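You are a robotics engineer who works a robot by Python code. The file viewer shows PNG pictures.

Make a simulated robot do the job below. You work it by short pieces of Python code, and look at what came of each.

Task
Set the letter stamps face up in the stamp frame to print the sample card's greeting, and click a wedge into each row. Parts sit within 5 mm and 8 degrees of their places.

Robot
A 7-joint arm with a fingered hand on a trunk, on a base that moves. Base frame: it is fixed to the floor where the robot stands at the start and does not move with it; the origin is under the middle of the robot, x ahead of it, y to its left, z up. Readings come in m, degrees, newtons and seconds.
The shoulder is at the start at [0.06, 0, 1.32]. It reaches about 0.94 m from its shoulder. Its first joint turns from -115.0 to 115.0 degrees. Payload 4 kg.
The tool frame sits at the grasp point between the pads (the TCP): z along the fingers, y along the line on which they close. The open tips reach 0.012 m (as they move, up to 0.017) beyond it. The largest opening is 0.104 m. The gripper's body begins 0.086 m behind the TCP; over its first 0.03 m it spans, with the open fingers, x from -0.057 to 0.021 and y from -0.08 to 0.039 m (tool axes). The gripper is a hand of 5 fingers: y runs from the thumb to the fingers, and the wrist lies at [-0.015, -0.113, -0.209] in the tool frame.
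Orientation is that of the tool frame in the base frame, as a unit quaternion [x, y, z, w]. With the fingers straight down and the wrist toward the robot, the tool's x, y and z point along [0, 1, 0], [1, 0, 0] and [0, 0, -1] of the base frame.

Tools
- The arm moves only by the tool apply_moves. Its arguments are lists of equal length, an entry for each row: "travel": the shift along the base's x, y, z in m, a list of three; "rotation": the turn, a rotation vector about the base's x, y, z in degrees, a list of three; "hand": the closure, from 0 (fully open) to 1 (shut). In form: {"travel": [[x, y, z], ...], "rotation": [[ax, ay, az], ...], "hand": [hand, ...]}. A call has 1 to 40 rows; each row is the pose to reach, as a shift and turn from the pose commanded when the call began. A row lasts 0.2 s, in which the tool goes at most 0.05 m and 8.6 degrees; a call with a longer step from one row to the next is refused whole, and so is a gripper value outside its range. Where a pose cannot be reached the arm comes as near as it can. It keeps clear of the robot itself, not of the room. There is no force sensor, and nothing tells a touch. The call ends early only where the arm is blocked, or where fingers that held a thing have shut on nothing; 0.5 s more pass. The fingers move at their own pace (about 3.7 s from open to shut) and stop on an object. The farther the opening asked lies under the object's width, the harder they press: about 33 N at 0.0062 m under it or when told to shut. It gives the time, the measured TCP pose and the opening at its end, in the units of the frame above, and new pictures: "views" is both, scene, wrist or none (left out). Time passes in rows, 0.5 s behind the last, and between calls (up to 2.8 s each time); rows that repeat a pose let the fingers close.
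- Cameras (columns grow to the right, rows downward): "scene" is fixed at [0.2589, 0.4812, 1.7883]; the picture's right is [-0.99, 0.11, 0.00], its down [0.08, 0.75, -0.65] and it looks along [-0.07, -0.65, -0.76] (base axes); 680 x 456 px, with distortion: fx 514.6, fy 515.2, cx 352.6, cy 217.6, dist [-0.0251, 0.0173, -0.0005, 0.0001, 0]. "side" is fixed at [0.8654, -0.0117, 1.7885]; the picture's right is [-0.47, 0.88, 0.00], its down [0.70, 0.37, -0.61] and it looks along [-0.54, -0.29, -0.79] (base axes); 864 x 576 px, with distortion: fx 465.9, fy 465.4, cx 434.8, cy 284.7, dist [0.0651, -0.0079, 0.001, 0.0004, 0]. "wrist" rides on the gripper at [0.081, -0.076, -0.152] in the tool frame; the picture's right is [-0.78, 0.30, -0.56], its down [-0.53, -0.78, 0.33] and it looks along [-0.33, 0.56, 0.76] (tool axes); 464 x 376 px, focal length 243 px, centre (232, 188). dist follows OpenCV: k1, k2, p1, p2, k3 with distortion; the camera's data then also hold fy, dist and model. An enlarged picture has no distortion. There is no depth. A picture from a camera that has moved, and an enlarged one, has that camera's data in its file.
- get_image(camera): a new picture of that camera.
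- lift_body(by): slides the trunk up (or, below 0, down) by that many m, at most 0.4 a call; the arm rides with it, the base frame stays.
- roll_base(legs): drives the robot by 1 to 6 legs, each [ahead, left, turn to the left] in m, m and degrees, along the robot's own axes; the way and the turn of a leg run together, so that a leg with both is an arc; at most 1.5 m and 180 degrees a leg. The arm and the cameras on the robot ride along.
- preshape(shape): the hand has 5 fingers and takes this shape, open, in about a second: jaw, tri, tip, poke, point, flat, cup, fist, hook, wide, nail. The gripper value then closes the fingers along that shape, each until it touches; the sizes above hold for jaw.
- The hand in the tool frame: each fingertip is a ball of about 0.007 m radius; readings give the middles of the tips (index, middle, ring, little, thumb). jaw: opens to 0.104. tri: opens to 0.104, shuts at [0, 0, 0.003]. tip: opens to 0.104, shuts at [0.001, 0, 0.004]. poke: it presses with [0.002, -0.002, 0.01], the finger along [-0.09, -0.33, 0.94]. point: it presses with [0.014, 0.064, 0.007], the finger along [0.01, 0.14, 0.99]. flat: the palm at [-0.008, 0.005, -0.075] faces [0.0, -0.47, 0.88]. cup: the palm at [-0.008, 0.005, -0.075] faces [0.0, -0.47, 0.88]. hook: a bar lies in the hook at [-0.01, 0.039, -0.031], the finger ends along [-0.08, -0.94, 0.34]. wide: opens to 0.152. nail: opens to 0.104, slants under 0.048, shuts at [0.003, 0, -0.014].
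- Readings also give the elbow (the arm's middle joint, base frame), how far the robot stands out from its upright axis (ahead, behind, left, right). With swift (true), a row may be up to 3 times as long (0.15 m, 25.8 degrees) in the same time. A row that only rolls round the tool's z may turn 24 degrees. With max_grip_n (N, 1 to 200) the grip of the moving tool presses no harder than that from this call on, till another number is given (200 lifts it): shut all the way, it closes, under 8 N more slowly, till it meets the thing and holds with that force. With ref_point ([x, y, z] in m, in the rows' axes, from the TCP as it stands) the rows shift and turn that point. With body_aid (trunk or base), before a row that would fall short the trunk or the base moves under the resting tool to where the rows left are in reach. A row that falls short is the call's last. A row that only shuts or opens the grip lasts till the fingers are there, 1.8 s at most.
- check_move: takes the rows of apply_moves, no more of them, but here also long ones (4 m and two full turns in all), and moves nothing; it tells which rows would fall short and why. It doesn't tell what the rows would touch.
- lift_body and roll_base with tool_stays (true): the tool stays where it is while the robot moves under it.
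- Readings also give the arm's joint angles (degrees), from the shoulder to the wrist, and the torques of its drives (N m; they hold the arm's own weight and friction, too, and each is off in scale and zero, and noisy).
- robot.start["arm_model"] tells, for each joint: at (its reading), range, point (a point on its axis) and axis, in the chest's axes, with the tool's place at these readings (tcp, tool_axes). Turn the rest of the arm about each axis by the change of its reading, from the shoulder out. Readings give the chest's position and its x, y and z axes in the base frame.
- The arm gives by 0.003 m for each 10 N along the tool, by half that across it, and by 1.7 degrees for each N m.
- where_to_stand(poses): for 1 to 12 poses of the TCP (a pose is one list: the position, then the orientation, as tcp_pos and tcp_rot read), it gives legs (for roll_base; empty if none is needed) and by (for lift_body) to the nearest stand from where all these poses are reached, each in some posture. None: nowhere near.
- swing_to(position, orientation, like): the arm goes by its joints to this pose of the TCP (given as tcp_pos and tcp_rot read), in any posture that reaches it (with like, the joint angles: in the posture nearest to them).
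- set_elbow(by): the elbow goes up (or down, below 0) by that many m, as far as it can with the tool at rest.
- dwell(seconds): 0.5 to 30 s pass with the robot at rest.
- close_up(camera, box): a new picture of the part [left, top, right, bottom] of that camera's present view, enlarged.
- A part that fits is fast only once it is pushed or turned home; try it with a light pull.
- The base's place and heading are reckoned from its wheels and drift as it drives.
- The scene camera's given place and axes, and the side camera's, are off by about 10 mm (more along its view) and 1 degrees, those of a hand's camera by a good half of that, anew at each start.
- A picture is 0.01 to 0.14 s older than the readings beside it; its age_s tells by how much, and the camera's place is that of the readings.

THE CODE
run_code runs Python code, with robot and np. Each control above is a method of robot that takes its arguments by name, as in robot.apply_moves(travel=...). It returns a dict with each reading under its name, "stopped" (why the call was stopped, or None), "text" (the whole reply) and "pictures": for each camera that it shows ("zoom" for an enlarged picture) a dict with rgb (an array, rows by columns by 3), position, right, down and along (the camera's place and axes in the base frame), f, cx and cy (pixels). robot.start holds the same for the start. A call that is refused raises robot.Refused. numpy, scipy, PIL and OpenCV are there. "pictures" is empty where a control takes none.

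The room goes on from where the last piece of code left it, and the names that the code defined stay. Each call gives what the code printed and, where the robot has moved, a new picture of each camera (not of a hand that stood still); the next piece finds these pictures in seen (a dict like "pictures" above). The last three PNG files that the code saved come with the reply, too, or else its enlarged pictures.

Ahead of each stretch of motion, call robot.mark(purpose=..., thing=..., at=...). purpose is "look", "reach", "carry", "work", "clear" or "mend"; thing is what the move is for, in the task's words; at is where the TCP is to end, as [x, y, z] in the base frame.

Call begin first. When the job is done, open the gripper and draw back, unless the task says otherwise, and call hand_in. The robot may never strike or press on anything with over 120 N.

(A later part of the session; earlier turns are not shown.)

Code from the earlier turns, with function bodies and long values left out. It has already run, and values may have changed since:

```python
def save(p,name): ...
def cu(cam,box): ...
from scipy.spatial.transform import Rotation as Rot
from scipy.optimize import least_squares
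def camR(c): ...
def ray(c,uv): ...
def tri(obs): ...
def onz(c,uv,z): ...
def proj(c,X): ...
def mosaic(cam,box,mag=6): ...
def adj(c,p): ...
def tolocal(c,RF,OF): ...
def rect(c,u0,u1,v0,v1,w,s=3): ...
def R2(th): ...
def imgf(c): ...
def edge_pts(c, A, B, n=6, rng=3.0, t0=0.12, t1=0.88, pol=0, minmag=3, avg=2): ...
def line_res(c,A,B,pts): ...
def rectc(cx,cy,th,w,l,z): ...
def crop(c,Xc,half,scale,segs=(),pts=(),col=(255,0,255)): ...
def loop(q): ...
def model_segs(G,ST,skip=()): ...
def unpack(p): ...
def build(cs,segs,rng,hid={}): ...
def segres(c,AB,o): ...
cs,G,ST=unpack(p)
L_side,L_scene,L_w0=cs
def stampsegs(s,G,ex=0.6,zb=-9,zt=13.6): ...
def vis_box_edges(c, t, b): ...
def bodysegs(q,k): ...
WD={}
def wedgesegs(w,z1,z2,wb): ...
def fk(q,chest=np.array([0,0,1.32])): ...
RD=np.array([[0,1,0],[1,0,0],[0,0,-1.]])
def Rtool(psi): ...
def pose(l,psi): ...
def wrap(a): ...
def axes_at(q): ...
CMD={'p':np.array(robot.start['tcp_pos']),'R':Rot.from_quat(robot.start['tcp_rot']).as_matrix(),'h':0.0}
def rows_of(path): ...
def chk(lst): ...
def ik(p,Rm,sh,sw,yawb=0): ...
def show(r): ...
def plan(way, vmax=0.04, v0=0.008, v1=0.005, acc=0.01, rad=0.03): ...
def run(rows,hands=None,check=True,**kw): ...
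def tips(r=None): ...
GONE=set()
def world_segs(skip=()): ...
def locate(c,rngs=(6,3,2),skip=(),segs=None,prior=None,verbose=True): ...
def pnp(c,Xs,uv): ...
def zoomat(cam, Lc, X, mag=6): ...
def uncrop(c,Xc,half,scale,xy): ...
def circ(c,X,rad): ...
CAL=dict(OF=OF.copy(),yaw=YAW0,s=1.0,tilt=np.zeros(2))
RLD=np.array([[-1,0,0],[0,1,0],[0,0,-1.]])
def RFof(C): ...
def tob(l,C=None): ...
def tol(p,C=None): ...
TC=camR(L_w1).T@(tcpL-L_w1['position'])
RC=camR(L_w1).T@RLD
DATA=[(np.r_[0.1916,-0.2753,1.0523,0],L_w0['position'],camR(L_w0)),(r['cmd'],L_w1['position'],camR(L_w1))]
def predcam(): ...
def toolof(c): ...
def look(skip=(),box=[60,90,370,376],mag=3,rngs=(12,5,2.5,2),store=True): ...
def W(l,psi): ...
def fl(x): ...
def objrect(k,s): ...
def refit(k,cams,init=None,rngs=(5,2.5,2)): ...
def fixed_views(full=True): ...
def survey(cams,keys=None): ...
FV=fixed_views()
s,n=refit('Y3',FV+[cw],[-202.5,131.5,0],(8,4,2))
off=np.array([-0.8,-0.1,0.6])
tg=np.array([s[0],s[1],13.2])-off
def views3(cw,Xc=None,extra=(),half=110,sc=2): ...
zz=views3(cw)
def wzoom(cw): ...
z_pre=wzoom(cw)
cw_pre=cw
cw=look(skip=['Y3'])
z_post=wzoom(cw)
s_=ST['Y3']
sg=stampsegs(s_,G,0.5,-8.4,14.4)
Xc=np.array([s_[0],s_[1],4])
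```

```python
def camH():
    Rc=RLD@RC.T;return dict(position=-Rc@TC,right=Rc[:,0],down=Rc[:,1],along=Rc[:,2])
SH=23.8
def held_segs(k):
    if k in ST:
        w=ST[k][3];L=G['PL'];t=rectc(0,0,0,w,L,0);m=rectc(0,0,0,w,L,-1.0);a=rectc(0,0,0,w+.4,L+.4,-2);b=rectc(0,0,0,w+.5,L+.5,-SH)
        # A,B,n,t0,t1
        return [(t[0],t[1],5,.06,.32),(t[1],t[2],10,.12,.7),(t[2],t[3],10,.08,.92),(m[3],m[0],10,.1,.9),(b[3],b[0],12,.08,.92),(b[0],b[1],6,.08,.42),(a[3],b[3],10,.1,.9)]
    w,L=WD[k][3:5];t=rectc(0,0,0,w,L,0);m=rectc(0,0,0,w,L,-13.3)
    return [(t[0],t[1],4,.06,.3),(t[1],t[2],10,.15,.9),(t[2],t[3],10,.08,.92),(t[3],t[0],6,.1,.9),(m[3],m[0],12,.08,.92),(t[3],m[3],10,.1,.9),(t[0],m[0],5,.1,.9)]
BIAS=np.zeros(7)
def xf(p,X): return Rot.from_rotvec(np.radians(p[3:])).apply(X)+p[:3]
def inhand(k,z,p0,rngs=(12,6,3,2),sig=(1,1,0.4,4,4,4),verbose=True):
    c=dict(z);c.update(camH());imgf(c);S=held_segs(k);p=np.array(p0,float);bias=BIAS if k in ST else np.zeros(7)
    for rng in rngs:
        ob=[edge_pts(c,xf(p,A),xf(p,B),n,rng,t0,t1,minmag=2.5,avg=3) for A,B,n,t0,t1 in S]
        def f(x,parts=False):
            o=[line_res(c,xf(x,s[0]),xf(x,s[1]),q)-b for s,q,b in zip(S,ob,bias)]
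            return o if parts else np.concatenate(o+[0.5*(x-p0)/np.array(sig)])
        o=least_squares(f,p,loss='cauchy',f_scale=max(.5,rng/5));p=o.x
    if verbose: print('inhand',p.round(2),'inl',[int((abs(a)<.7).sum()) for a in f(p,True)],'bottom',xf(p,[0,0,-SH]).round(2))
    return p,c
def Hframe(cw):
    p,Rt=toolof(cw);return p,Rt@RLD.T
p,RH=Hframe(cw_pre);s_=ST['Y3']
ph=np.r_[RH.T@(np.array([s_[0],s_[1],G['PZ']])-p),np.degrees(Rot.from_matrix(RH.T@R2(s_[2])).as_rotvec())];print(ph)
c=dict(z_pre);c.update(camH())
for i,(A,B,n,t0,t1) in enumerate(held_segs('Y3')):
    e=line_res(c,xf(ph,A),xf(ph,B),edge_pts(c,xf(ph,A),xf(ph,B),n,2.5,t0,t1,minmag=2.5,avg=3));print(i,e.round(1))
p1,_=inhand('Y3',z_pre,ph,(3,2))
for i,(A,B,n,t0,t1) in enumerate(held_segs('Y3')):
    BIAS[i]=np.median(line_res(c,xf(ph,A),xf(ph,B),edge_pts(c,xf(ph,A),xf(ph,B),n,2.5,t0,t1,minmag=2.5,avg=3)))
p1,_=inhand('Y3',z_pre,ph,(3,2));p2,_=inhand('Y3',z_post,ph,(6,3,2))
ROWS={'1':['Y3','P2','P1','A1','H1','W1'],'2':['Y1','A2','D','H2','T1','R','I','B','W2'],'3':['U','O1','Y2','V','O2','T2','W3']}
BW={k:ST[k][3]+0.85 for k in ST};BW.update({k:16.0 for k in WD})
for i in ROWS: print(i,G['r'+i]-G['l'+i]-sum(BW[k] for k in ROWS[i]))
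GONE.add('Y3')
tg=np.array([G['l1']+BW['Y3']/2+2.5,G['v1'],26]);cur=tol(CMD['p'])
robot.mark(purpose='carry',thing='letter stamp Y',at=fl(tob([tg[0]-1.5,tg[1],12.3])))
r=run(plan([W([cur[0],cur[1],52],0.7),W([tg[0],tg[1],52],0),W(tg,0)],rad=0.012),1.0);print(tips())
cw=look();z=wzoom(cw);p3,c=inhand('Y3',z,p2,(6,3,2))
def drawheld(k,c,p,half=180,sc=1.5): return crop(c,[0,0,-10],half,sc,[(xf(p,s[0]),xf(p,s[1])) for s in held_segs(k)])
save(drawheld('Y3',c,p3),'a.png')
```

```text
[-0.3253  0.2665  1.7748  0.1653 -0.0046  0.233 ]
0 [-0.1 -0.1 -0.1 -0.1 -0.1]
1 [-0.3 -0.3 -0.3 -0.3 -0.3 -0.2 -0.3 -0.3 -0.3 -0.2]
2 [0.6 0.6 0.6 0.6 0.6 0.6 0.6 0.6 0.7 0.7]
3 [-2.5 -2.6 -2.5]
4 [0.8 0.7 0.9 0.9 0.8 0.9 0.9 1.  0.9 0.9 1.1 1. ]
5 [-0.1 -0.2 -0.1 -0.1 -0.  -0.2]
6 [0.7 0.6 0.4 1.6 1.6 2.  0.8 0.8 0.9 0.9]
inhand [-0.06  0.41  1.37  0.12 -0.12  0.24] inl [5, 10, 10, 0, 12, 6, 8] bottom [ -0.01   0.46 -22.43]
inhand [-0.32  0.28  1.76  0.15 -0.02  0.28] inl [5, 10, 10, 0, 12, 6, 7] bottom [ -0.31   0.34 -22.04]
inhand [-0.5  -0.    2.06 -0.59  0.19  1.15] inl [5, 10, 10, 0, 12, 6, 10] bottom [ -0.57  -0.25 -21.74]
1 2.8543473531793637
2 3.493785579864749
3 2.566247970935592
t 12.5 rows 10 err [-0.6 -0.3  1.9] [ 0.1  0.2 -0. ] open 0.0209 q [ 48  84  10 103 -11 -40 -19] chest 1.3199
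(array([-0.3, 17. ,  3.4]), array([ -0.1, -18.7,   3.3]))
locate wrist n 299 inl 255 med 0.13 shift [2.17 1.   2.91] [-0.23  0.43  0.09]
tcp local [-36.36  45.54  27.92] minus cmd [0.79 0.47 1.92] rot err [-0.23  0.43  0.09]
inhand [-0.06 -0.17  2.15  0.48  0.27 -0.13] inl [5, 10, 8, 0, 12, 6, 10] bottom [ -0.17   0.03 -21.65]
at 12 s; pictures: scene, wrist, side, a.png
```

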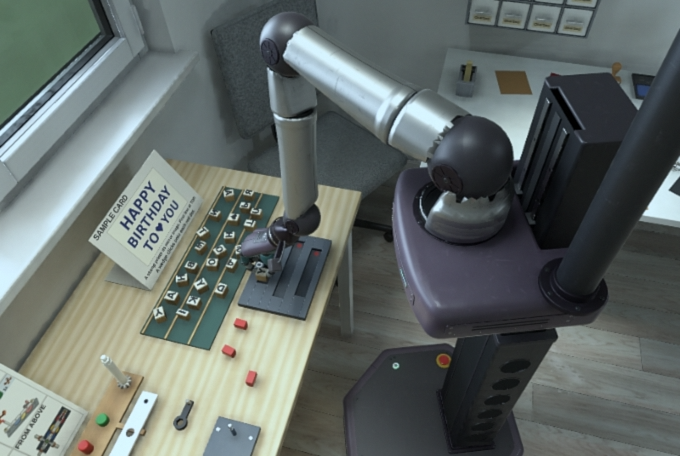

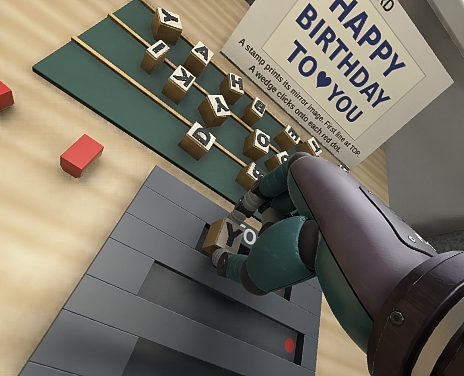

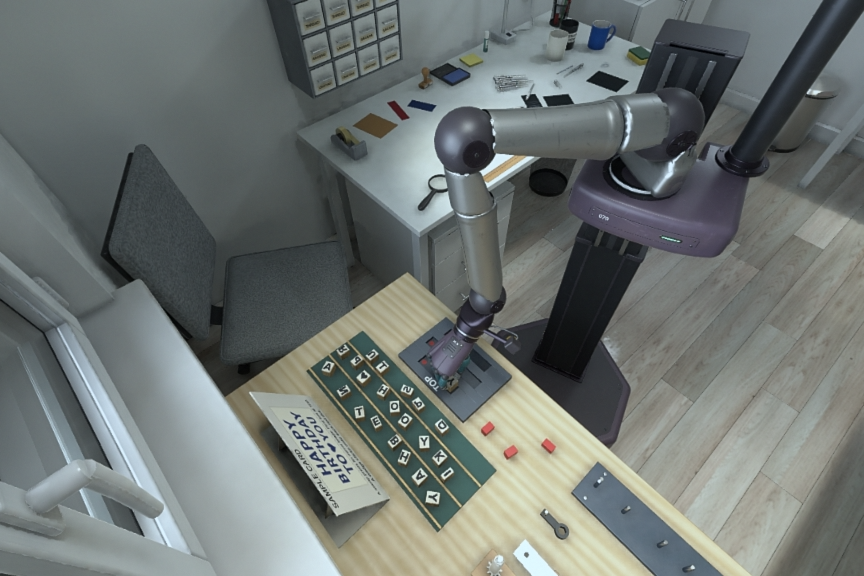

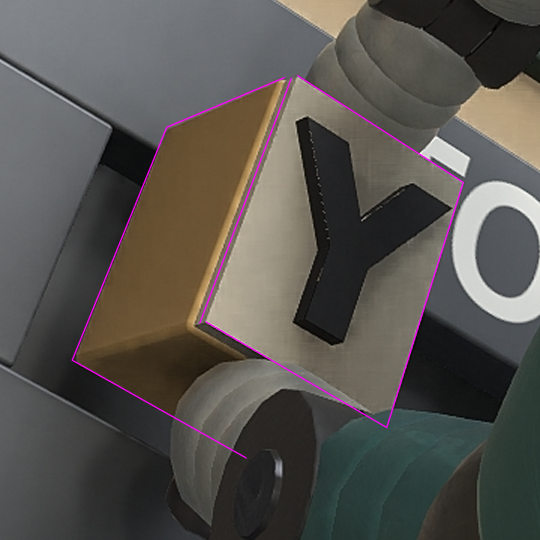

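```python
_hs=held_segs
def held_segs(k):
    S=_hs(k)
    if k in ST:
        m=rectc(0,0,0,ST[k][3],G['PL'],-1.9);S[3]=(m[3],m[0],10,.1,.9)
    return S
c_=dict(z_pre);c_.update(camH());A,B,n,t0,t1=held_segs('Y3')[3]
e=line_res(c_,xf(ph,A),xf(ph,B),edge_pts(c_,xf(ph,A),xf(ph,B),n,2.5,t0,t1,minmag=2.5,avg=3));print(e.round(1));BIAS[3]=np.median(e)
FLOOR=-9.8
def heldworld(k,cw,pin):
    p,RH=Hframe(cw);h=SH if k in ST else 20.5
    bot=p+RH@xf(pin,[0,0,-h]);top=p+RH@pin[:3];Rw=RH@Rot.from_rotvec(np.radians(pin[3:])).as_matrix()
    yaw=np.degrees(np.arctan2(Rw[1,0],Rw[0,0]));print('held',k,'bottom',bot.round(2),'top',top.round(2),'yaw %.2f'%yaw);return bot,top,yaw
def Lrow(d,dyaw=0): return np.r_[CMD['p']+RFof(CAL)@np.array(d,float)/1000,CMD['yaw']+dyaw]
def insert(k,row,uf,bot,top,yaw,dv=0,zend=FLOOR+0.4):
    dy=-((yaw+90)%180-90);d_v=G['v'+row]-bot[1]+dv;du=uf-min(bot[0],top[0]);z0=bot[2]
    zs=[max(2.0,z0-2.5),-0.5,-3.5,-6.5,zend+0.5,zend];us=[0,0,0.15,0.5,0.85,1]
    rows=[Lrow([du*a,d_v,z-z0],dy) for z,a in zip(zs,us)]
    robot.mark(purpose='carry',thing=NAME(k),at=fl(rows[-1][:3]));return run(rows,1.0)
def NAME(k): return 'wedge' if k in WD else ('heart stamp' if k=='V' else 'letter stamp '+k[0])
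pin,c=inhand('Y3',z,p3,(3,2));bot,top,yaw=heldworld('Y3',cw,pin)
r=insert('Y3','1',G['l1']+BW['Y3']/2+0.2,bot,top,yaw)
cw=look();z=wzoom(cw);pin,c=inhand('Y3',z,pin);bot,top,yaw=heldworld('Y3',cw,pin);print(G['l1']+BW['Y3']/2+0.2,tips())
save(drawheld('Y3',c,pin),'a.png')
```

```text
[0.1 0.2 0.1 0.2 0.3 0.2 0.3 0.3 0.3 0.3]
inhand [-0.21 -0.24  2.32  0.47  0.   -0.16] inl [5, 10, 8, 10, 12, 6, 10] bottom [ -0.21  -0.05 -21.48]
held Y3 bottom [-36.74  45.41   6.45] top [-36.56  45.31  30.25] yaw -0.07
t 14.0 rows 6 err [ 0.7 -0.4  1.1] [ 0.   0.2 -0.3] open 0.0209 q [ 47  87  10 101 -11 -41 -19] chest 1.3199
locate wrist n 296 inl 238 med 0.15 shift [1.43 1.67 2.47] [-0.21  0.37 -0.02]
tcp local [-39.48  45.78  11.76] minus cmd [0.39 1.03 1.61] rot err [-0.21  0.37 -0.02]
inhand [ 3.59  2.63 -3.26  4.23  0.47  1.68] inl [5, 10, 7, 10, 0, 5, 4] bottom [  3.37   4.38 -27.  ]
held Y3 bottom [-36.28  50.06 -15.28] top [-35.9   48.4    8.46] yaw 1.74
-39.45196272389976 (array([-0.3, 17. ,  3.4]), array([ -0.1, -18.7,   3.3]))
at 14 s; pictures: scene, wrist, side, a.png
```

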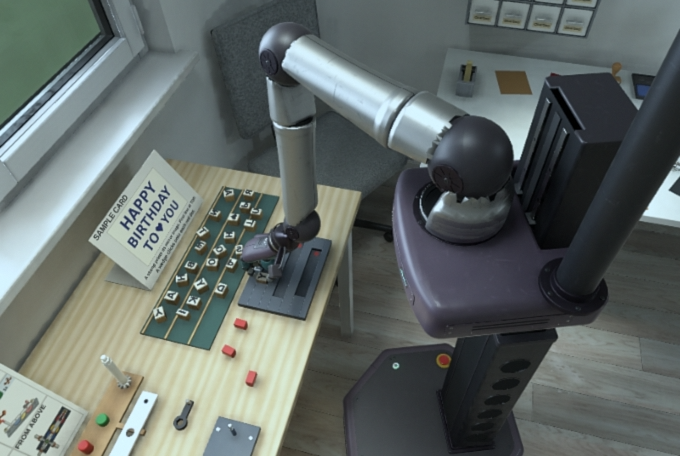

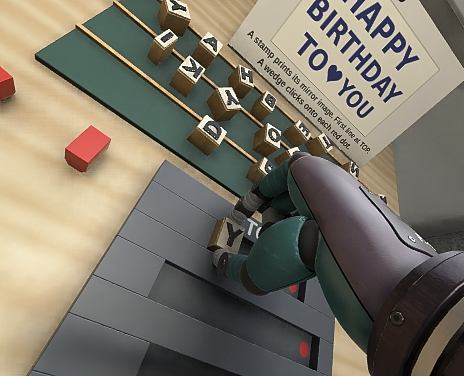

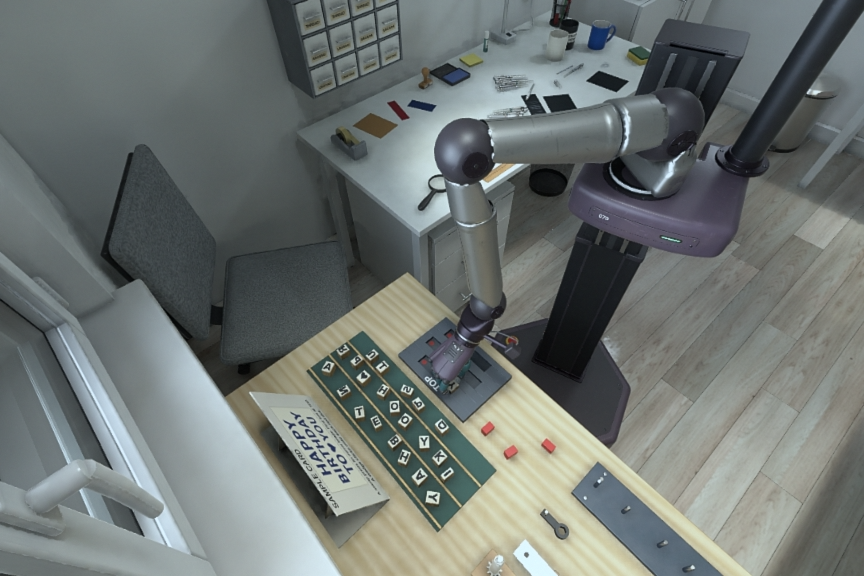

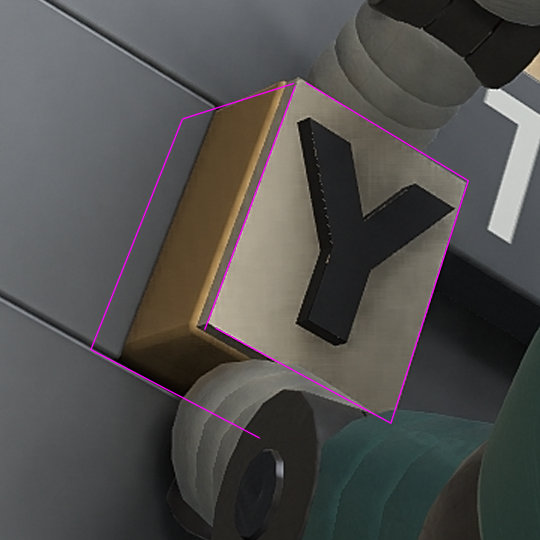

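```python
def sep_of(h): return 15+(1-h)*105.4
def h_of(sep): return 1-(sep-15)/105.4
def boxdist(P,s,w,l):
    q=np.abs((np.c_[P-s[:2],np.zeros(len(P))]@R2(s[2]))[:,:2])-[w/2,l/2]
    return (np.linalg.norm(np.maximum(q,0),axis=1)+np.minimum(q.max(1),0)).min()
def clearance(k,psi,sep,gone,lat=0):
    s=ST[k] if k in ST else WD[k];Rm=R2(psi)[:2,:2]
    P=np.array([s[:2]+Rm@[lat,sg*(sep/2+e)] for sg in(1,-1) for e in (0,2,4.5)])
    return min((round(boxdist(P,ST[j],BW[j],26)-8.3,1),j) for j in ST if j!=k and j not in gone)
gone={'Y3'}
for i in '123':
    for k in ROWS[i]:
        if k in gone or k in WD: continue
        print(k,'long',clearance(k,ST[k][2],48,gone),'lat±3',clearance(k,ST[k][2],48,gone,3),clearance(k,ST[k][2],48,gone,-3),'cross',clearance(k,ST[k][2]+90,BW[k]+22,gone));gone.add(k)
def calib(verbose=True,wts=None):
    global TC,RC
    def un(x):
        C=dict(OF=CAL0['OF']+x[:3]/1000,yaw=CAL0['yaw']+x[3],s=1+x[4]/100,tilt=x[5:7]);return C,RC0@Rot.from_rotvec(np.radians(x[7:10])).as_matrix()
    def f(x,parts=False):
        C,Rc=un(x);o=[]
        for i,(cmd,pos,Rm) in enumerate(DATA):
            Rt=RFof(C).T@R2(cmd[3])@RD
            o.append(np.r_[pos+Rm@TC-tol(cmd[:3],C)-Rt@np.r_[x[10:12],0],np.degrees(Rot.from_matrix(Rm@Rc@Rt.T).as_rotvec())])
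        o=np.array(o)
        if parts: return o
        w=np.ones(len(o));w[0]=0.3
        return np.r_[(o/[.4,.4,.4,.2,.2,.2]*w[:,None]).ravel(),x[3]/0.5,x[4]/0.7,x[5:7]/0.3,x[10:12]/0.7]
    s=least_squares(f,np.zeros(12),loss='soft_l1');C,Rc=un(s.x);CAL.update(C);CAL['toff']=s.x[10:12]
    if verbose: print(s.x.round(2));print(f(s.x,True)[-8:].round(2))
CAL0=dict(CAL);RC0=RC.copy();calib()
```

```text
P2 long (np.float64(-8.2), 'S') lat±3 (np.float64(-8.3), 'S') (np.float64(-6.8), 'S') cross (np.float64(2.3), 'O1')
P1 long (np.float64(-3.4), 'U') lat±3 (np.float64(-6.4), 'U') (np.float64(-0.4), 'U') cross (np.float64(0.9), 'V')
A1 long (np.float64(6.0), 'K') lat±3 (np.float64(6.0), 'K') (np.float64(6.0), 'K') cross (np.float64(-0.5), 'Y1')
H1 long (np.float64(10.1), 'B') lat±3 (np.float64(7.1), 'B') (np.float64(9.6), 'Y2') cross (np.float64(0.7), 'B')
Y1 long (np.float64(27.3), 'I') lat±3 (np.float64(30.3), 'I') (np.float64(24.4), 'I') cross (np.float64(10.7), 'I')
A2 long (np.float64(6.0), 'R') lat±3 (np.float64(4.4), 'R') (np.float64(7.6), 'R') cross (np.float64(28.1), 'R')
D long (np.float64(25.7), 'K') lat±3 (np.float64(28.6), 'K') (np.float64(22.9), 'K') cross (np.float64(1.2), 'Y2')
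H2 long (np.float64(20.8), 'O2') lat±3 (np.float64(18.7), 'T2') (np.float64(18.0), 'O2') cross (np.float64(5.8), 'O2')
T1 long (np.float64(14.0), 'E') lat±3 (np.float64(11.0), 'E') (np.float64(16.9), 'E') cross (np.float64(9.7), 'E')
R long (np.float64(40.4), 'U') lat±3 (np.float64(43.4), 'U') (np.float64(37.4), 'U') cross (np.float64(31.9), 'U')
I long (np.float64(17.8), 'K') lat±3 (np.float64(14.8), 'K') (np.float64(20.8), 'K') cross (np.float64(-5.8), 'K')
B long (np.float64(1.6), 'O1') lat±3 (np.float64(-0.5), 'O1') (np.float64(4.0), 'O1') cross (np.float64(12.8), 'E')
U long (np.float64(13.6), 'V') lat±3 (np.float64(16.2), 'V') (np.float64(11.0), 'V') cross (np.float64(-1.0), 'T2')
O1 long (np.float64(19.5), 'O2') lat±3 (np.float64(17.1), 'O2') (np.float64(21.9), 'O2') cross (np.float64(-5.2), 'O2')
Y2 long (np.float64(7.0), 'K') lat±3 (np.float64(4.2), 'K') (np.float64(9.8), 'K') cross (np.float64(11.1), 'K')
V long (np.float64(-0.4), 'T2') lat±3 (np.float64(-1.1), 'T2') (np.float64(1.2), 'T2') cross (np.float64(25.8), 'T2')
O2 long (np.float64(8.5), 'S') lat±3 (np.float64(11.2), 'S') (np.float64(5.9), 'S') cross (np.float64(11.9), 'E')
T2 long (np.float64(54.6), 'N') lat±3 (np.float64(55.0), 'N') (np.float64(54.2), 'N') cross (np.float64(36.5), 'S')
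[-0.82  0.98 -1.34 -0.44  0.04  0.26  0.05 -0.28 -0.33 -0.49 -0.    0.09]
[[-1.06 -0.14 -2.24  0.11  0.33  0.18]
 [ 0.26 -0.02 -1.    0.14 -0.1   0.06]
 [-0.39  0.09 -0.38  0.   -0.07  0.02]
 [-0.15  0.07  0.21 -0.02 -0.1  -0.18]
 [-0.17 -0.03 -0.03  0.03 -0.13 -0.14]
 [ 0.58 -0.36  0.63 -0.09  0.33  0.15]
 [ 0.11  0.18  0.32 -0.07  0.27  0.04]]
at 14 s; pictures: none, as the robot has not moved
```

```python
ROWS={'1':['Y3','P2','P1','A1','H1','W1'],'2':['Y1','A2','D','H2','T2','R','I','B','W2'],'3':['U','O1','Y2','V','O2','T1','W3']}
CROSS={'P2'}
def held_segs(k):
    if k in ST:
        w,L=ST[k][3],G['PL']
        if k in CROSS: w,L=L,w
        t=rectc(0,0,0,w,L,0);m=rectc(0,0,0,w,L,-1.9);a=rectc(0,0,0,w+.4,L+.4,-2);b=rectc(0,0,0,w+.5,L+.5,-SH)
        e=max(0.15,(w/2-3.7)/w)
        return [(t[0],t[1],5,.06,e),(t[1],t[2],10,.12,.7),(t[2],t[3],10,.08,.92),(m[3],m[0],10,.1,.9),(b[3],b[0],12,.08,.92),(b[0],b[1],6,.08,e+.1),(a[3],b[3],10,.1,.9)]
    return _hs(k)
def W(l,psi):
    yaw=CAL['yaw']+psi;return (tob(l)-R2(yaw)@RD@np.r_[CAL['toff'],0]/1000,yaw)
def here(): return np.r_[CMD['p'],CMD['yaw']]
def placed(k,row,uu):
    if k in ST: ST[k]=np.array([uu,G['v'+row],0,ST[k][3],FLOOR+SH-G['PZ']])
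    else: WD[k][:3]=[uu,G['v'+row],0];WD[k][5]=FLOOR+20.5
    GONE.discard(k)
def letgo(k,h=0.72):
    robot.mark(purpose='clear',thing=NAME(k),at=fl(CMD['p']));return run([here()],h,check=False)
def pickpt(k,psi,lat,z):
    s=ST[k] if k in ST else WD[k];return np.r_[s[:2]+R2(s[2])[:2,:2]@[lat,0],z]
def upto(z):
    p=CMD['p'].copy();p[2]+=(z-tol(p)[2])/1000;return (p,CMD['yaw'])
def reach_rows(k,psi,lat,via=(),zt=46,zh=31):
    return plan([upto(zt)]+list(via)+[W(pickpt(k,psi,lat,zt),psi),W(pickpt(k,psi,lat,zh),psi)],rad=0.012)
def reach(k,psi,sep=48.2,lat=0,via=(),zh=31):
    global cw,OFFS
    rows=reach_rows(k,psi,lat,via,zh=zh);h=h_of(sep)
    hs=[CMD['h'] if (i<len(rows)/2 and tol(q[:3])[2]<34) else h for i,q in enumerate(rows)]
    robot.mark(purpose='reach',thing=NAME(k),at=fl(tob(pickpt(k,psi,lat,13.4 if k in ST else 6))))
    run(rows,hs);CUR.update(k=k,psi=psi,lat=lat);checkpick()
CUR={}
def checkpick():
    global cw
    k=CUR['k'];cw=look(skip=[k]+CUR.get('new',[]));s0=(ST[k] if k in ST else WD[k])
    s,n=refit(k,[cw]);print('target',k,s.round(2),'moved',(s-s0[:3]).round(2),'n',n,tips())
    for j in CUR.get('new',[]):
        o=ST[j] if j in ST else WD[j];X=[o[0],o[1],14];cs=[zoomat('side',L_side,X),zoomat('scene',L_scene,X),cw]
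        s2,n2=refit(j,cs,rngs=(4,2.5,2));print('placed',j,s2.round(2),'n',n2)
        if n2>=16: o[:3]=s2
    CUR['new']=[];CUR['ok']=n>=12 and abs(s-s0[:3])[:2].max()<1.0
    return CUR['ok']
placed('Y3','1',-39.45);CUR['new']=['Y3']
letgo('Y3')
reach('P2',ST['P2'][2]-90,40.3)
save(crop(cw,[*ST['P2'][:2],15],150,2,loop(objrect('P2',ST['P2']))),'a.png')
```

```text
t 15.5 rows 1 err [0.5 0.  1.5] [ 0.1  0.1 -0.1] open 0.03 q [ 47  87  10 101 -11 -41 -19] chest 1.3199
t 17.7 rows 7 err [1.4 1.2 2.1] [ 0.1  0.1 -0. ] open 0.0263 q [ 42  84  10  90  -2 -29 -16] chest 1.3199
locate wrist n 219 inl 189 med 0.17 shift [1.55 1.09 0.19] [-0.36  0.68 -0.4 ]
tcp local [-21.02 131.42  29.61] minus cmd [ 0.08 -0.6  -1.39] rot err [-0.36  0.68 -0.4 ]
target P2 [-21.03 132.09  84.82] moved [ 0.06 -0.02  0.21] n 17 (array([ 0.2, 20.1,  3.5]), array([ -0.7, -21.5,   2.6]))
placed Y3 [-39.22  45.57  -0.06] n 54
at 18 s; pictures: scene, wrist, side, a.png
```

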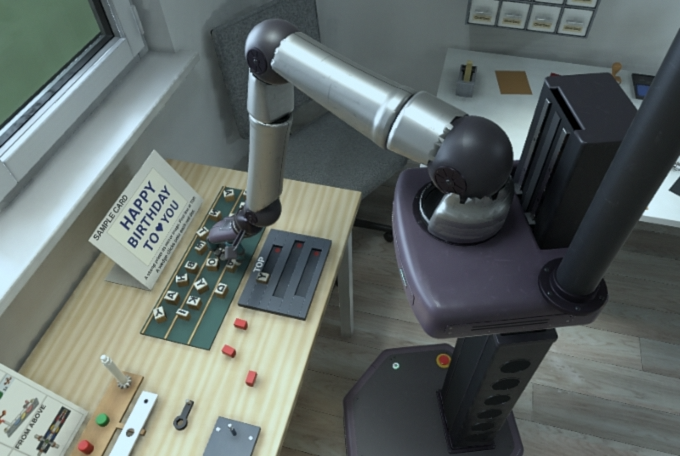

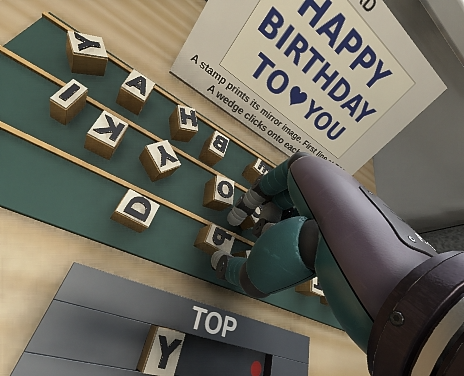

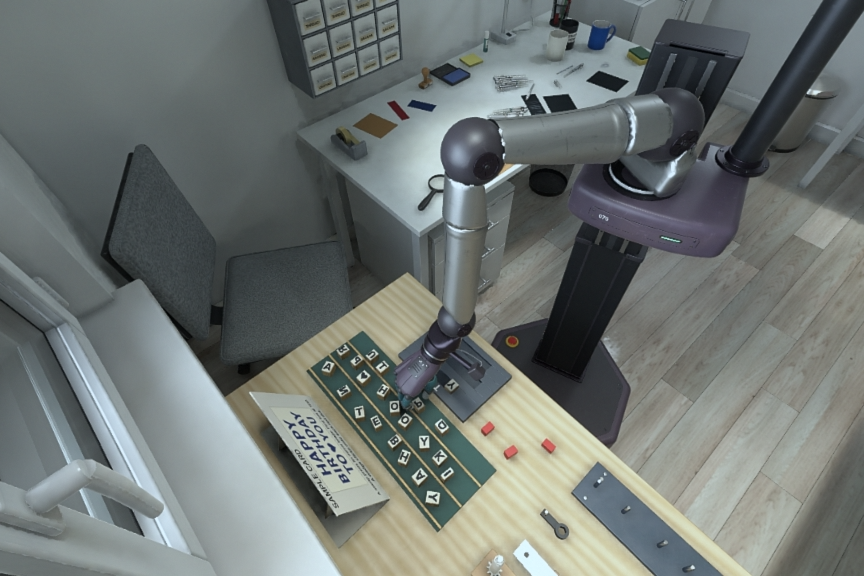

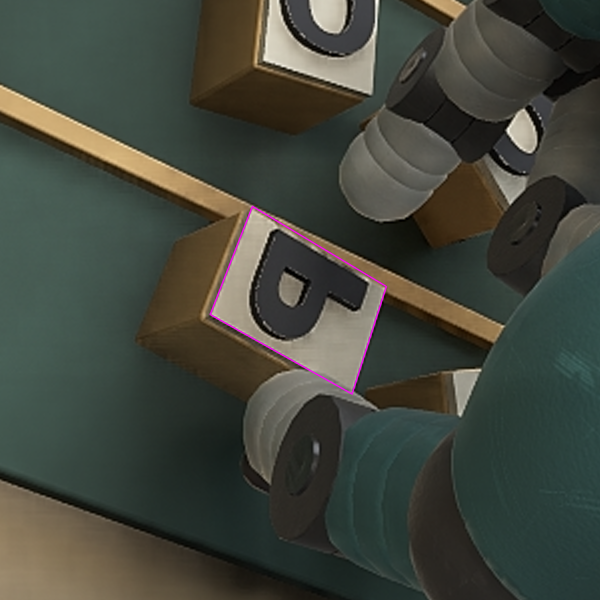

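```python
def grasp(zg=13.5,force=8):
    k,psi,lat=CUR['k'],CUR['psi'],CUR['lat'];p,RH=Hframe(cw);d=pickpt(k,psi,lat,zg)-p
    rows=[Lrow([d[0]*a,d[1]*a,d[2]*b]) for a,b in ((.8,.2),(1,.55),(1,.87),(1,1))]
    r=run(rows+[rows[-1]],[CMD['h']]*4+[1.0],max_grip_n=force);a,b=tips();print('tips',a,b)
    s=ST[k] if k in ST else WD[k];top=G['PZ'] if k in ST else WD[k][5]
    o=R2(psi).T@np.r_[s[:2]-pickpt(k,psi,lat,0)[:2],0]
    CUR['pin']=np.array([o[0]-0.1,-0.2,top-zg+0.2,0,0,0]);GONE.add(k)
    if a[1]-b[1]<22: raise RuntimeError('nothing held')
def carry_rows(row,uh,psi,via=(),zt=52,zb=5.0):
    pin=CUR['pin'];h=SH if CUR['k'] in ST else 20.5
    t=np.array([uh,G['v'+row],zb])-R2(psi)@(pin[:3]+[0,0,-h])
    return plan([upto(zt)]+list(via)+[W([t[0],t[1],zt],psi),W(t,psi)],rad=0.012)
def carry(row,uh,psi,via=(),zb=5.0):
    rows=carry_rows(row,uh,psi,via,zb=zb);CUR['row']=row
    robot.mark(purpose='carry',thing=NAME(CUR['k']),at=fl(rows[-1][:3]-[0,0,(zb-FLOOR)/1000]))
    run(rows,1.0);measure()
def measure():
    global cw
    k=CUR['k'];cw=look();z=wzoom(cw);pin,c=inhand(k,z,CUR['pin'],(8,5,3,2));CUR['pin2']=pin
    CUR['held']=heldworld(k,cw,pin);print('slot v',G['v'+CUR['row']],tips());save(drawheld(k,c,pin,170,1.3),'a.png')
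grasp()
carry('1',-39.2+10.7+26+9.1,-90)
```

```text
t 20.4 rows 5 err [0.7 0.9 0.6] [ 0.1  0.1 -0. ] open 0.0156 q [ 43  86  11  88  -2 -29 -18] chest 1.3173
tips [ 1.1 13.7  4.3] [ -0.3 -14.3   2.1]
t 24.1 rows 16 err [0.1 0.9 1.1] [0.2 0.1 0. ] open 0.0156 q [ 31  85  13  89  88 -49 -11] chest 1.32
locate wrist n 220 inl 173 med 0.22 shift [ 1.76 -0.62  0.64] [ 0.16  0.48 -0.43]
tcp local [ 6.42 44.21 26.37] minus cmd [-0.29 -0.77 -0.27] rot err [ 0.16  0.48 -0.43]
inhand [ 1.79  1.34 -1.04 -0.03  2.83  0.05] inl [3, 9, 3, 10, 12, 5, 2] bottom [  0.62   1.33 -24.81]
held P2 bottom [ 7.63 43.71  1.55] top [ 7.74 42.41 25.32] yaw -90.40
slot v 45.0756042105205 (array([ 1.1, 13.7,  4.3]), array([ -0.3, -14.3,   2.1]))
at 24 s; pictures: scene, wrist, side, a.png
```

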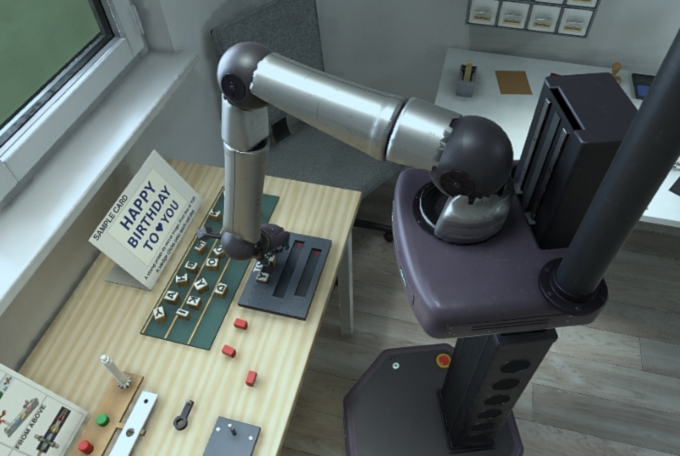

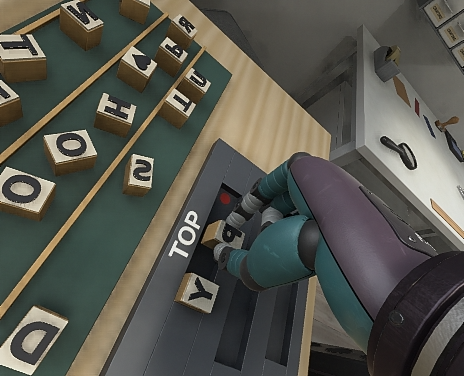

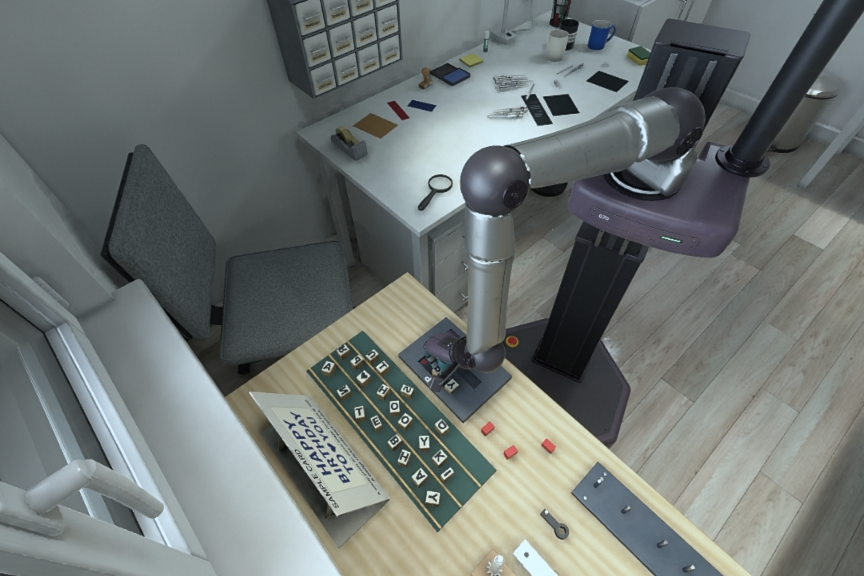

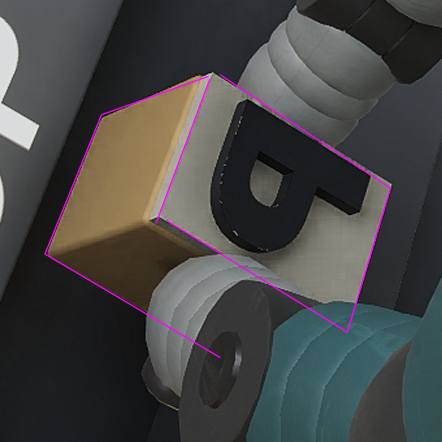

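```python
p,RH=Hframe(cw);Xc=p-[0,0,10]
zz=[zoomat('side',L_side,Xc),zoomat('scene',L_scene,Xc),wzoom(cw)]
def boxsegs(k,pin,cw):
    p,RH=Hframe(cw);w,L=ST[k][3],G['PL']
    if k in CROSS: w,L=L,w
    t=xf(pin,rectc(0,0,0,w,L,0))@RH.T+p;b=xf(pin,rectc(0,0,0,w+.5,L+.5,-SH))@RH.T+p
    return loop(t)+loop(b)+list(zip(t,b))
print(CUR['pin'])
sg=boxsegs('P2',CUR['pin'],cw)
save(np.hstack([crop(zz[0],Xc,70,4,sg),crop(zz[1],Xc,70,4,sg),crop(zz[2],Xc,160,1.75,sg)]),'a.png')
save(crop(zz[2],Xc,150,3),'b.png')
```

```text
[-0.1   -0.2    2.154  0.     0.     0.   ]
at 24 s; pictures: a.png, b.png
```

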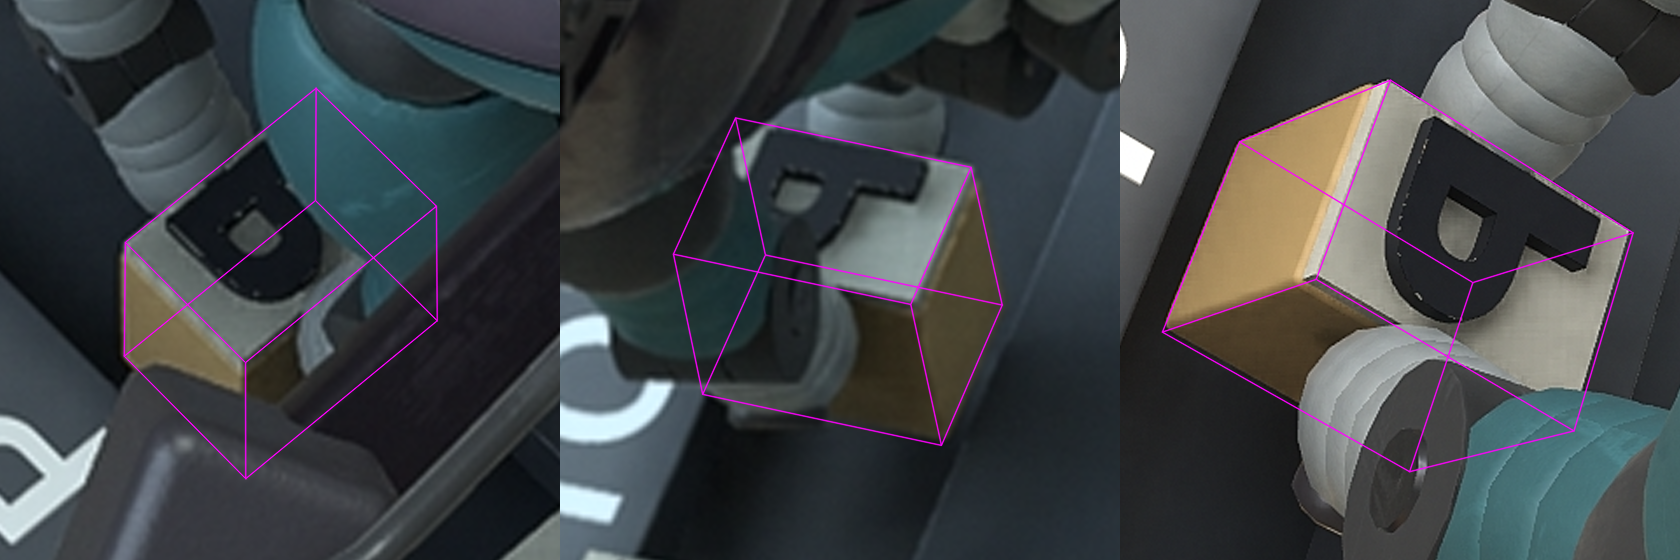

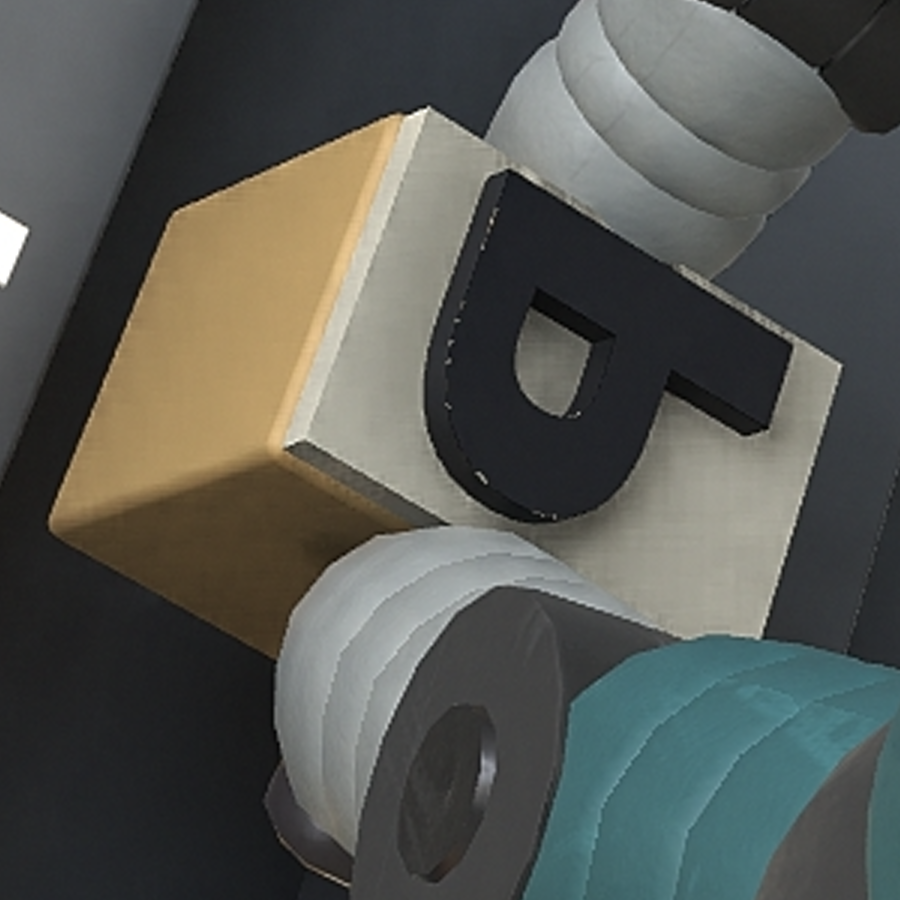

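```python
def chroma(c):
    o=dict(c);f=imgf(c);o['_f']=np.repeat((f[...,0]-f[...,2])[...,None],3,2);return o
def inhand(k,z,p0,rngs=(8,5,3,2),sig=(1,0.7,0.4,4,4,4),verbose=True,fixed=(),cw=None,skip=()):
    c=dict(z);c.update(camH());imgf(c);cc=chroma(c);S=held_segs(k);p=np.array(p0,float);p0=p.copy();bias=BIAS if k in ST else np.zeros(7)
    fx=[]
    if len(fixed):
        pw,RH=Hframe(cw)
        for q in fixed:
            o=dict(q);Rm=RH.T@camR(q);o.update(position=RH.T@(q['position']-pw),right=Rm[:,0],down=Rm[:,1],along=Rm[:,2]);imgf(o);fx.append(o)
        w,L=(ST[k][3],G['PL']) if k in ST else WD[k][3:5]
        if k in CROSS: w,L=L,w
        tl=loop(rectc(0,0,0,w,L,0))
    for rng in rngs:
        ob=[]
        for i,(A,B,n,t0,t1) in enumerate(S):
            if i in skip: continue
            if i==3 and k in ST: q=edge_pts(cc,xf(p,A),xf(p,B),n,rng,t0,t1,pol=-1,minmag=2.5,avg=3)
            else: q=edge_pts(c,xf(p,A),xf(p,B),n,rng,t0,t1,minmag=2.5,avg=3)
            ob.append((c,A,B,q,bias[i]))
        if rng<=3:
            for o in fx:
                for A,B in tl: ob.append((o,A,B,edge_pts(o,xf(p,A),xf(p,B),8,2,0.08,0.92,pol=1,minmag=15,avg=1),0))
        def f(x): return [line_res(o,xf(x,A),xf(x,B),q)-b for o,A,B,q,b in ob]
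        for it in range(4):
            e=np.concatenate(f(p));w_=1/np.sqrt(1+(e/(max(.4,rng/5)*(3 if it==0 else 1)))**2)
            p=least_squares(lambda x:np.r_[w_*np.concatenate(f(x)),(x-p0)/np.array(sig)],p).x
    inl=[int((abs(a)<.7).sum()) for a in f(p)];CUR['inl']=inl
    if verbose: print('inhand',p.round(2),'inl',inl)
    return p,c
c_=dict(z_pre);c_.update(camH());A,B,n,t0,t1=held_segs('Y3')[3]
e=line_res(c_,xf(ph,A),xf(ph,B),edge_pts(chroma(c_),xf(ph,A),xf(ph,B),n,5,t0,t1,pol=-1,minmag=2.5,avg=3));print(e.round(1));BIAS[3]=np.median(e)
for fx in ((),zz[:2]):
    pin,c=inhand('P2',zz[2],CUR['pin'],fixed=fx,cw=cw);CUR['held']=heldworld('P2',cw,pin)
sg=boxsegs('P2',pin,cw)
save(np.hstack([crop(zz[0],Xc,70,3,sg),crop(zz[1],Xc,70,3,sg),crop(zz[2],Xc,150,1.4,sg)]),'a.png')
```

```text
[0.1 0.1 0.1 0.2 0.2 0.2 0.2 0.3 0.3 0.3]
inhand [-0.22  0.21  1.72 -0.77 -0.01 -0.31] inl [4, 9, 5, 10, 12, 0, 10]
held P2 bottom [ 6.21 44.54  4.29] top [ 6.63 44.42 28.09] yaw -90.74
inhand [-0.15  0.28  1.59 -0.79  0.02 -0.23] inl [4, 9, 5, 10, 12, 0, 10, 3, 0, 4, 0, 3, 8, 1, 0]
held P2 bottom [ 6.27 44.49  4.16] top [ 6.71 44.36 27.96] yaw -90.66
at 24 s; pictures: a.png
```

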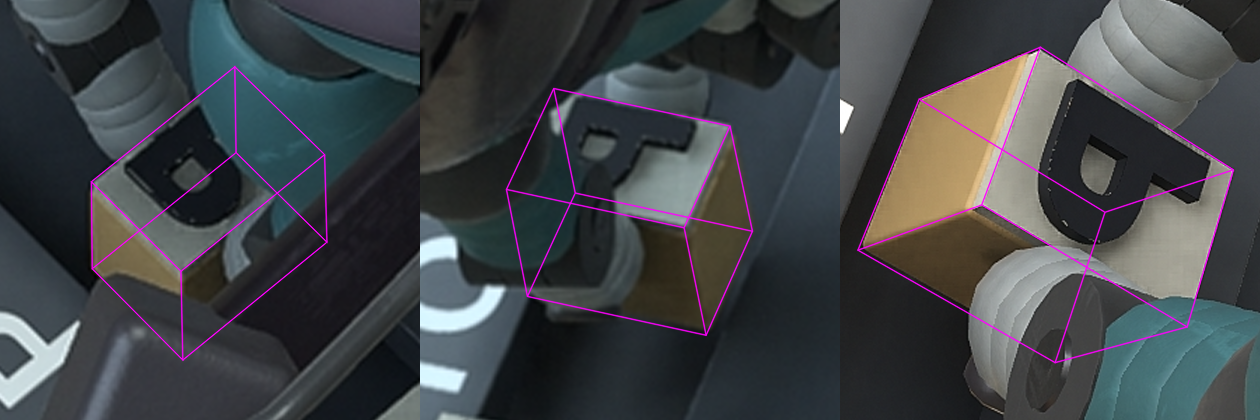

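```python
def measure():
    global cw
    k=CUR['k'];cw=look();z=wzoom(cw);Xc=Hframe(cw)[0]-[0,0,10];zz=[zoomat('side',L_side,Xc),zoomat('scene',L_scene,Xc),z]
    pin,c=inhand(k,z,CUR['pin'],fixed=zz[:2],cw=cw);CUR['pin2']=pin
    CUR['held']=heldworld(k,cw,pin);print('slot v %.2f'%G['v'+CUR['row']])
    sg=boxsegs(k,pin,cw);save(np.hstack([crop(zz[0],Xc,70,2.4,sg),crop(zz[1],Xc,70,2.4,sg),crop(zz[2],Xc,140,1.2,sg)]),'a.png')
def seated():
    global cw
    k=CUR['k'];cw=look();z=wzoom(cw)
    pin,c=inhand(k,z,CUR['pin2'],sig=(1,.7,.4,2,2,2),skip=(4,5));CUR['seat']=heldworld(k,cw,pin);save(drawheld(k,c,pin,170,1),'b.png')
    d=pin-CUR['pin2'];ok=abs(d[:3]).max()<1.0 and sum(CUR['inl'])>=22 and CUR['seat'][0][2]<FLOOR+1.6
    if not ok: raise RuntimeError('check seat')
insert('P2','1',5.5,*CUR['held']);seated()
placed('P2','1',CUR['seat'][1][0]);CUR['new']=['P2']
letgo('P2',h_of(36.5))
reach('P1',wrap(ST['P1'][2]+180),47,-3.5)
save(crop(cw,[*ST['P1'][:2],15],150,1.3,loop(objrect('P1',ST['P1']))),'a.png')
```

```text
Traceback (most recent call last):
  File "code28", line 14, in <module>
    insert('P2','1',5.5,*CUR['held']);seated()
    ~~~~~~^^^^^^^^^^^^^^^^^^^^^^^^^^^
  File "code22", line 20, in insert
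    robot.mark(purpose='carry',thing=NAME(k),at=fl(rows[-1][:3]));return run(rows,1.0)
                                                                         ~~~^^^^^^^^^^
  File "code14", line 27, in run
    r=robot.apply_moves(**a,**kw)
Refused: row 1 steps farther than a row can; nothing moved
at 24 s; pictures: scene, wrist, side
```

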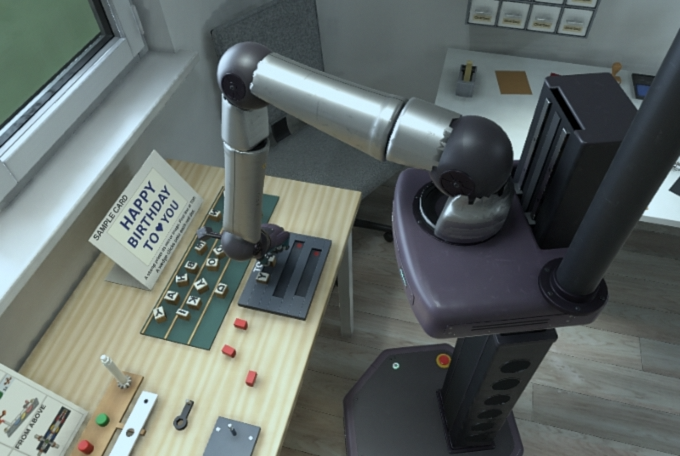

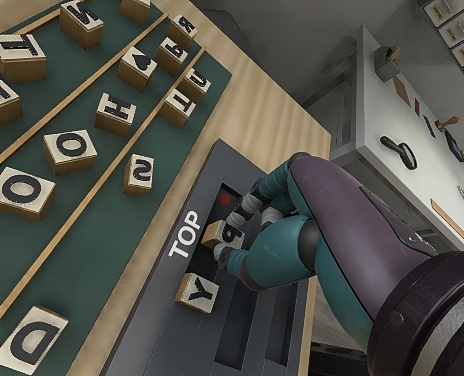

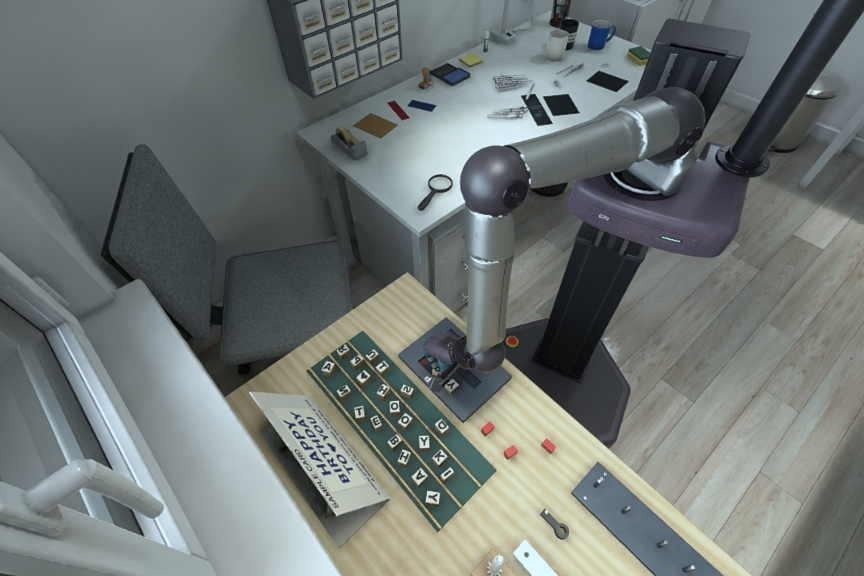

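```python
def insert(k,row,uf,bot,top,yaw,dv=0,zend=FLOOR+0.5):
    dy=-((yaw+45)%90-45);d_v=G['v'+row]-bot[1]+dv;du=uf-min(bot[0],top[0]);z0=bot[2]
    assert abs(dy)<5 and abs(d_v)<3 and 2<z0<12
    d_v2=G['v'+row]-(0.8*bot[1]+0.2*top[1])+dv
    if abs(du)<8: zs=[max(2.0,z0-2.5),-0.5,-3.5,-6.5,zend+0.5,zend];us=[0,0,0.15,0.5,0.85,1]
    else:
        n=int(abs(du)/4)+2;t=np.linspace(0,1,n+1)[1:];us=[0,0]+list(0.5-0.5*np.cos(np.pi*t));zs=[max(2.0,z0-2.5),-0.5,-4,-7]+[zend+0.3]*(n-3)+[zend]
    rows=[Lrow([du*a,d_v if z>-2 else d_v2,z-z0],dy) for z,a in zip(zs,us)]
    robot.mark(purpose='carry',thing=NAME(k),at=fl(rows[-1][:3]));return run(rows,1.0)
insert('P2','1',5.5,*CUR['held']);seated()
placed('P2','1',CUR['seat'][1][0]);CUR['new']=['P2']
letgo('P2',h_of(36.5))
reach('P1',wrap(ST['P1'][2]+180),47,-3.5)
save(crop(cw,[*ST['P1'][:2],15],150,1.3,loop(objrect('P1',ST['P1']))),'a.png')
```

```text
t 25.5 rows 6 err [-0.3  1.3  1.2] [ 0.1 -0.  -0.4] open 0.0156 q [ 31  87  12  87  87 -48 -12] chest 1.32
locate wrist n 209 inl 157 med 0.28 shift [1.61 0.62 0.64] [ 0.09  0.48 -0.63]
tcp local [ 5.21 45.58 13.01] minus cmd [-0.72 -0.01 -0.18] rot err [ 0.09  0.48 -0.63]
inhand [ 1.03  1.51 -0.86 -0.17 -0.9  -0.07] inl [4, 0, 8, 10, 6]
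held P2 bottom [  6.55  44.28 -11.66] top [ 6.72 44.56 12.14] yaw -90.04
t 26.8 rows 1 err [-0.2  1.5  1. ] [ 0.1 -0.  -0.4] open 0.0223 q [ 31  87  12  87  87 -48 -11] chest 1.32
t 31.3 rows 16 err [0.8 2.9 0.5] [ 0.3  0.  -0.1] open 0.0328 q [ 76  96  36  64 -37   3 -30] chest 1.3196
locate wrist n 144 inl 137 med 0.15 shift [-0.59 -0.53  0.1 ] [-0.37  0.75 -0.55]
tcp local [162.85 166.54  29.47] minus cmd [-1.95 -2.41 -1.53] rot err [-0.37  0.75 -0.55]
target P1 [161.33 168.87 182.32] moved [ 0.03 -0.03  0.04] n 24 (array([ 0. , 23.8,  3.6]), array([ -0.3, -24.5,   2.8]))
placed P2 [ 5.56 45.39  0.06] n 34
at 31 s; pictures: scene, wrist, side, b.png, a.png
```

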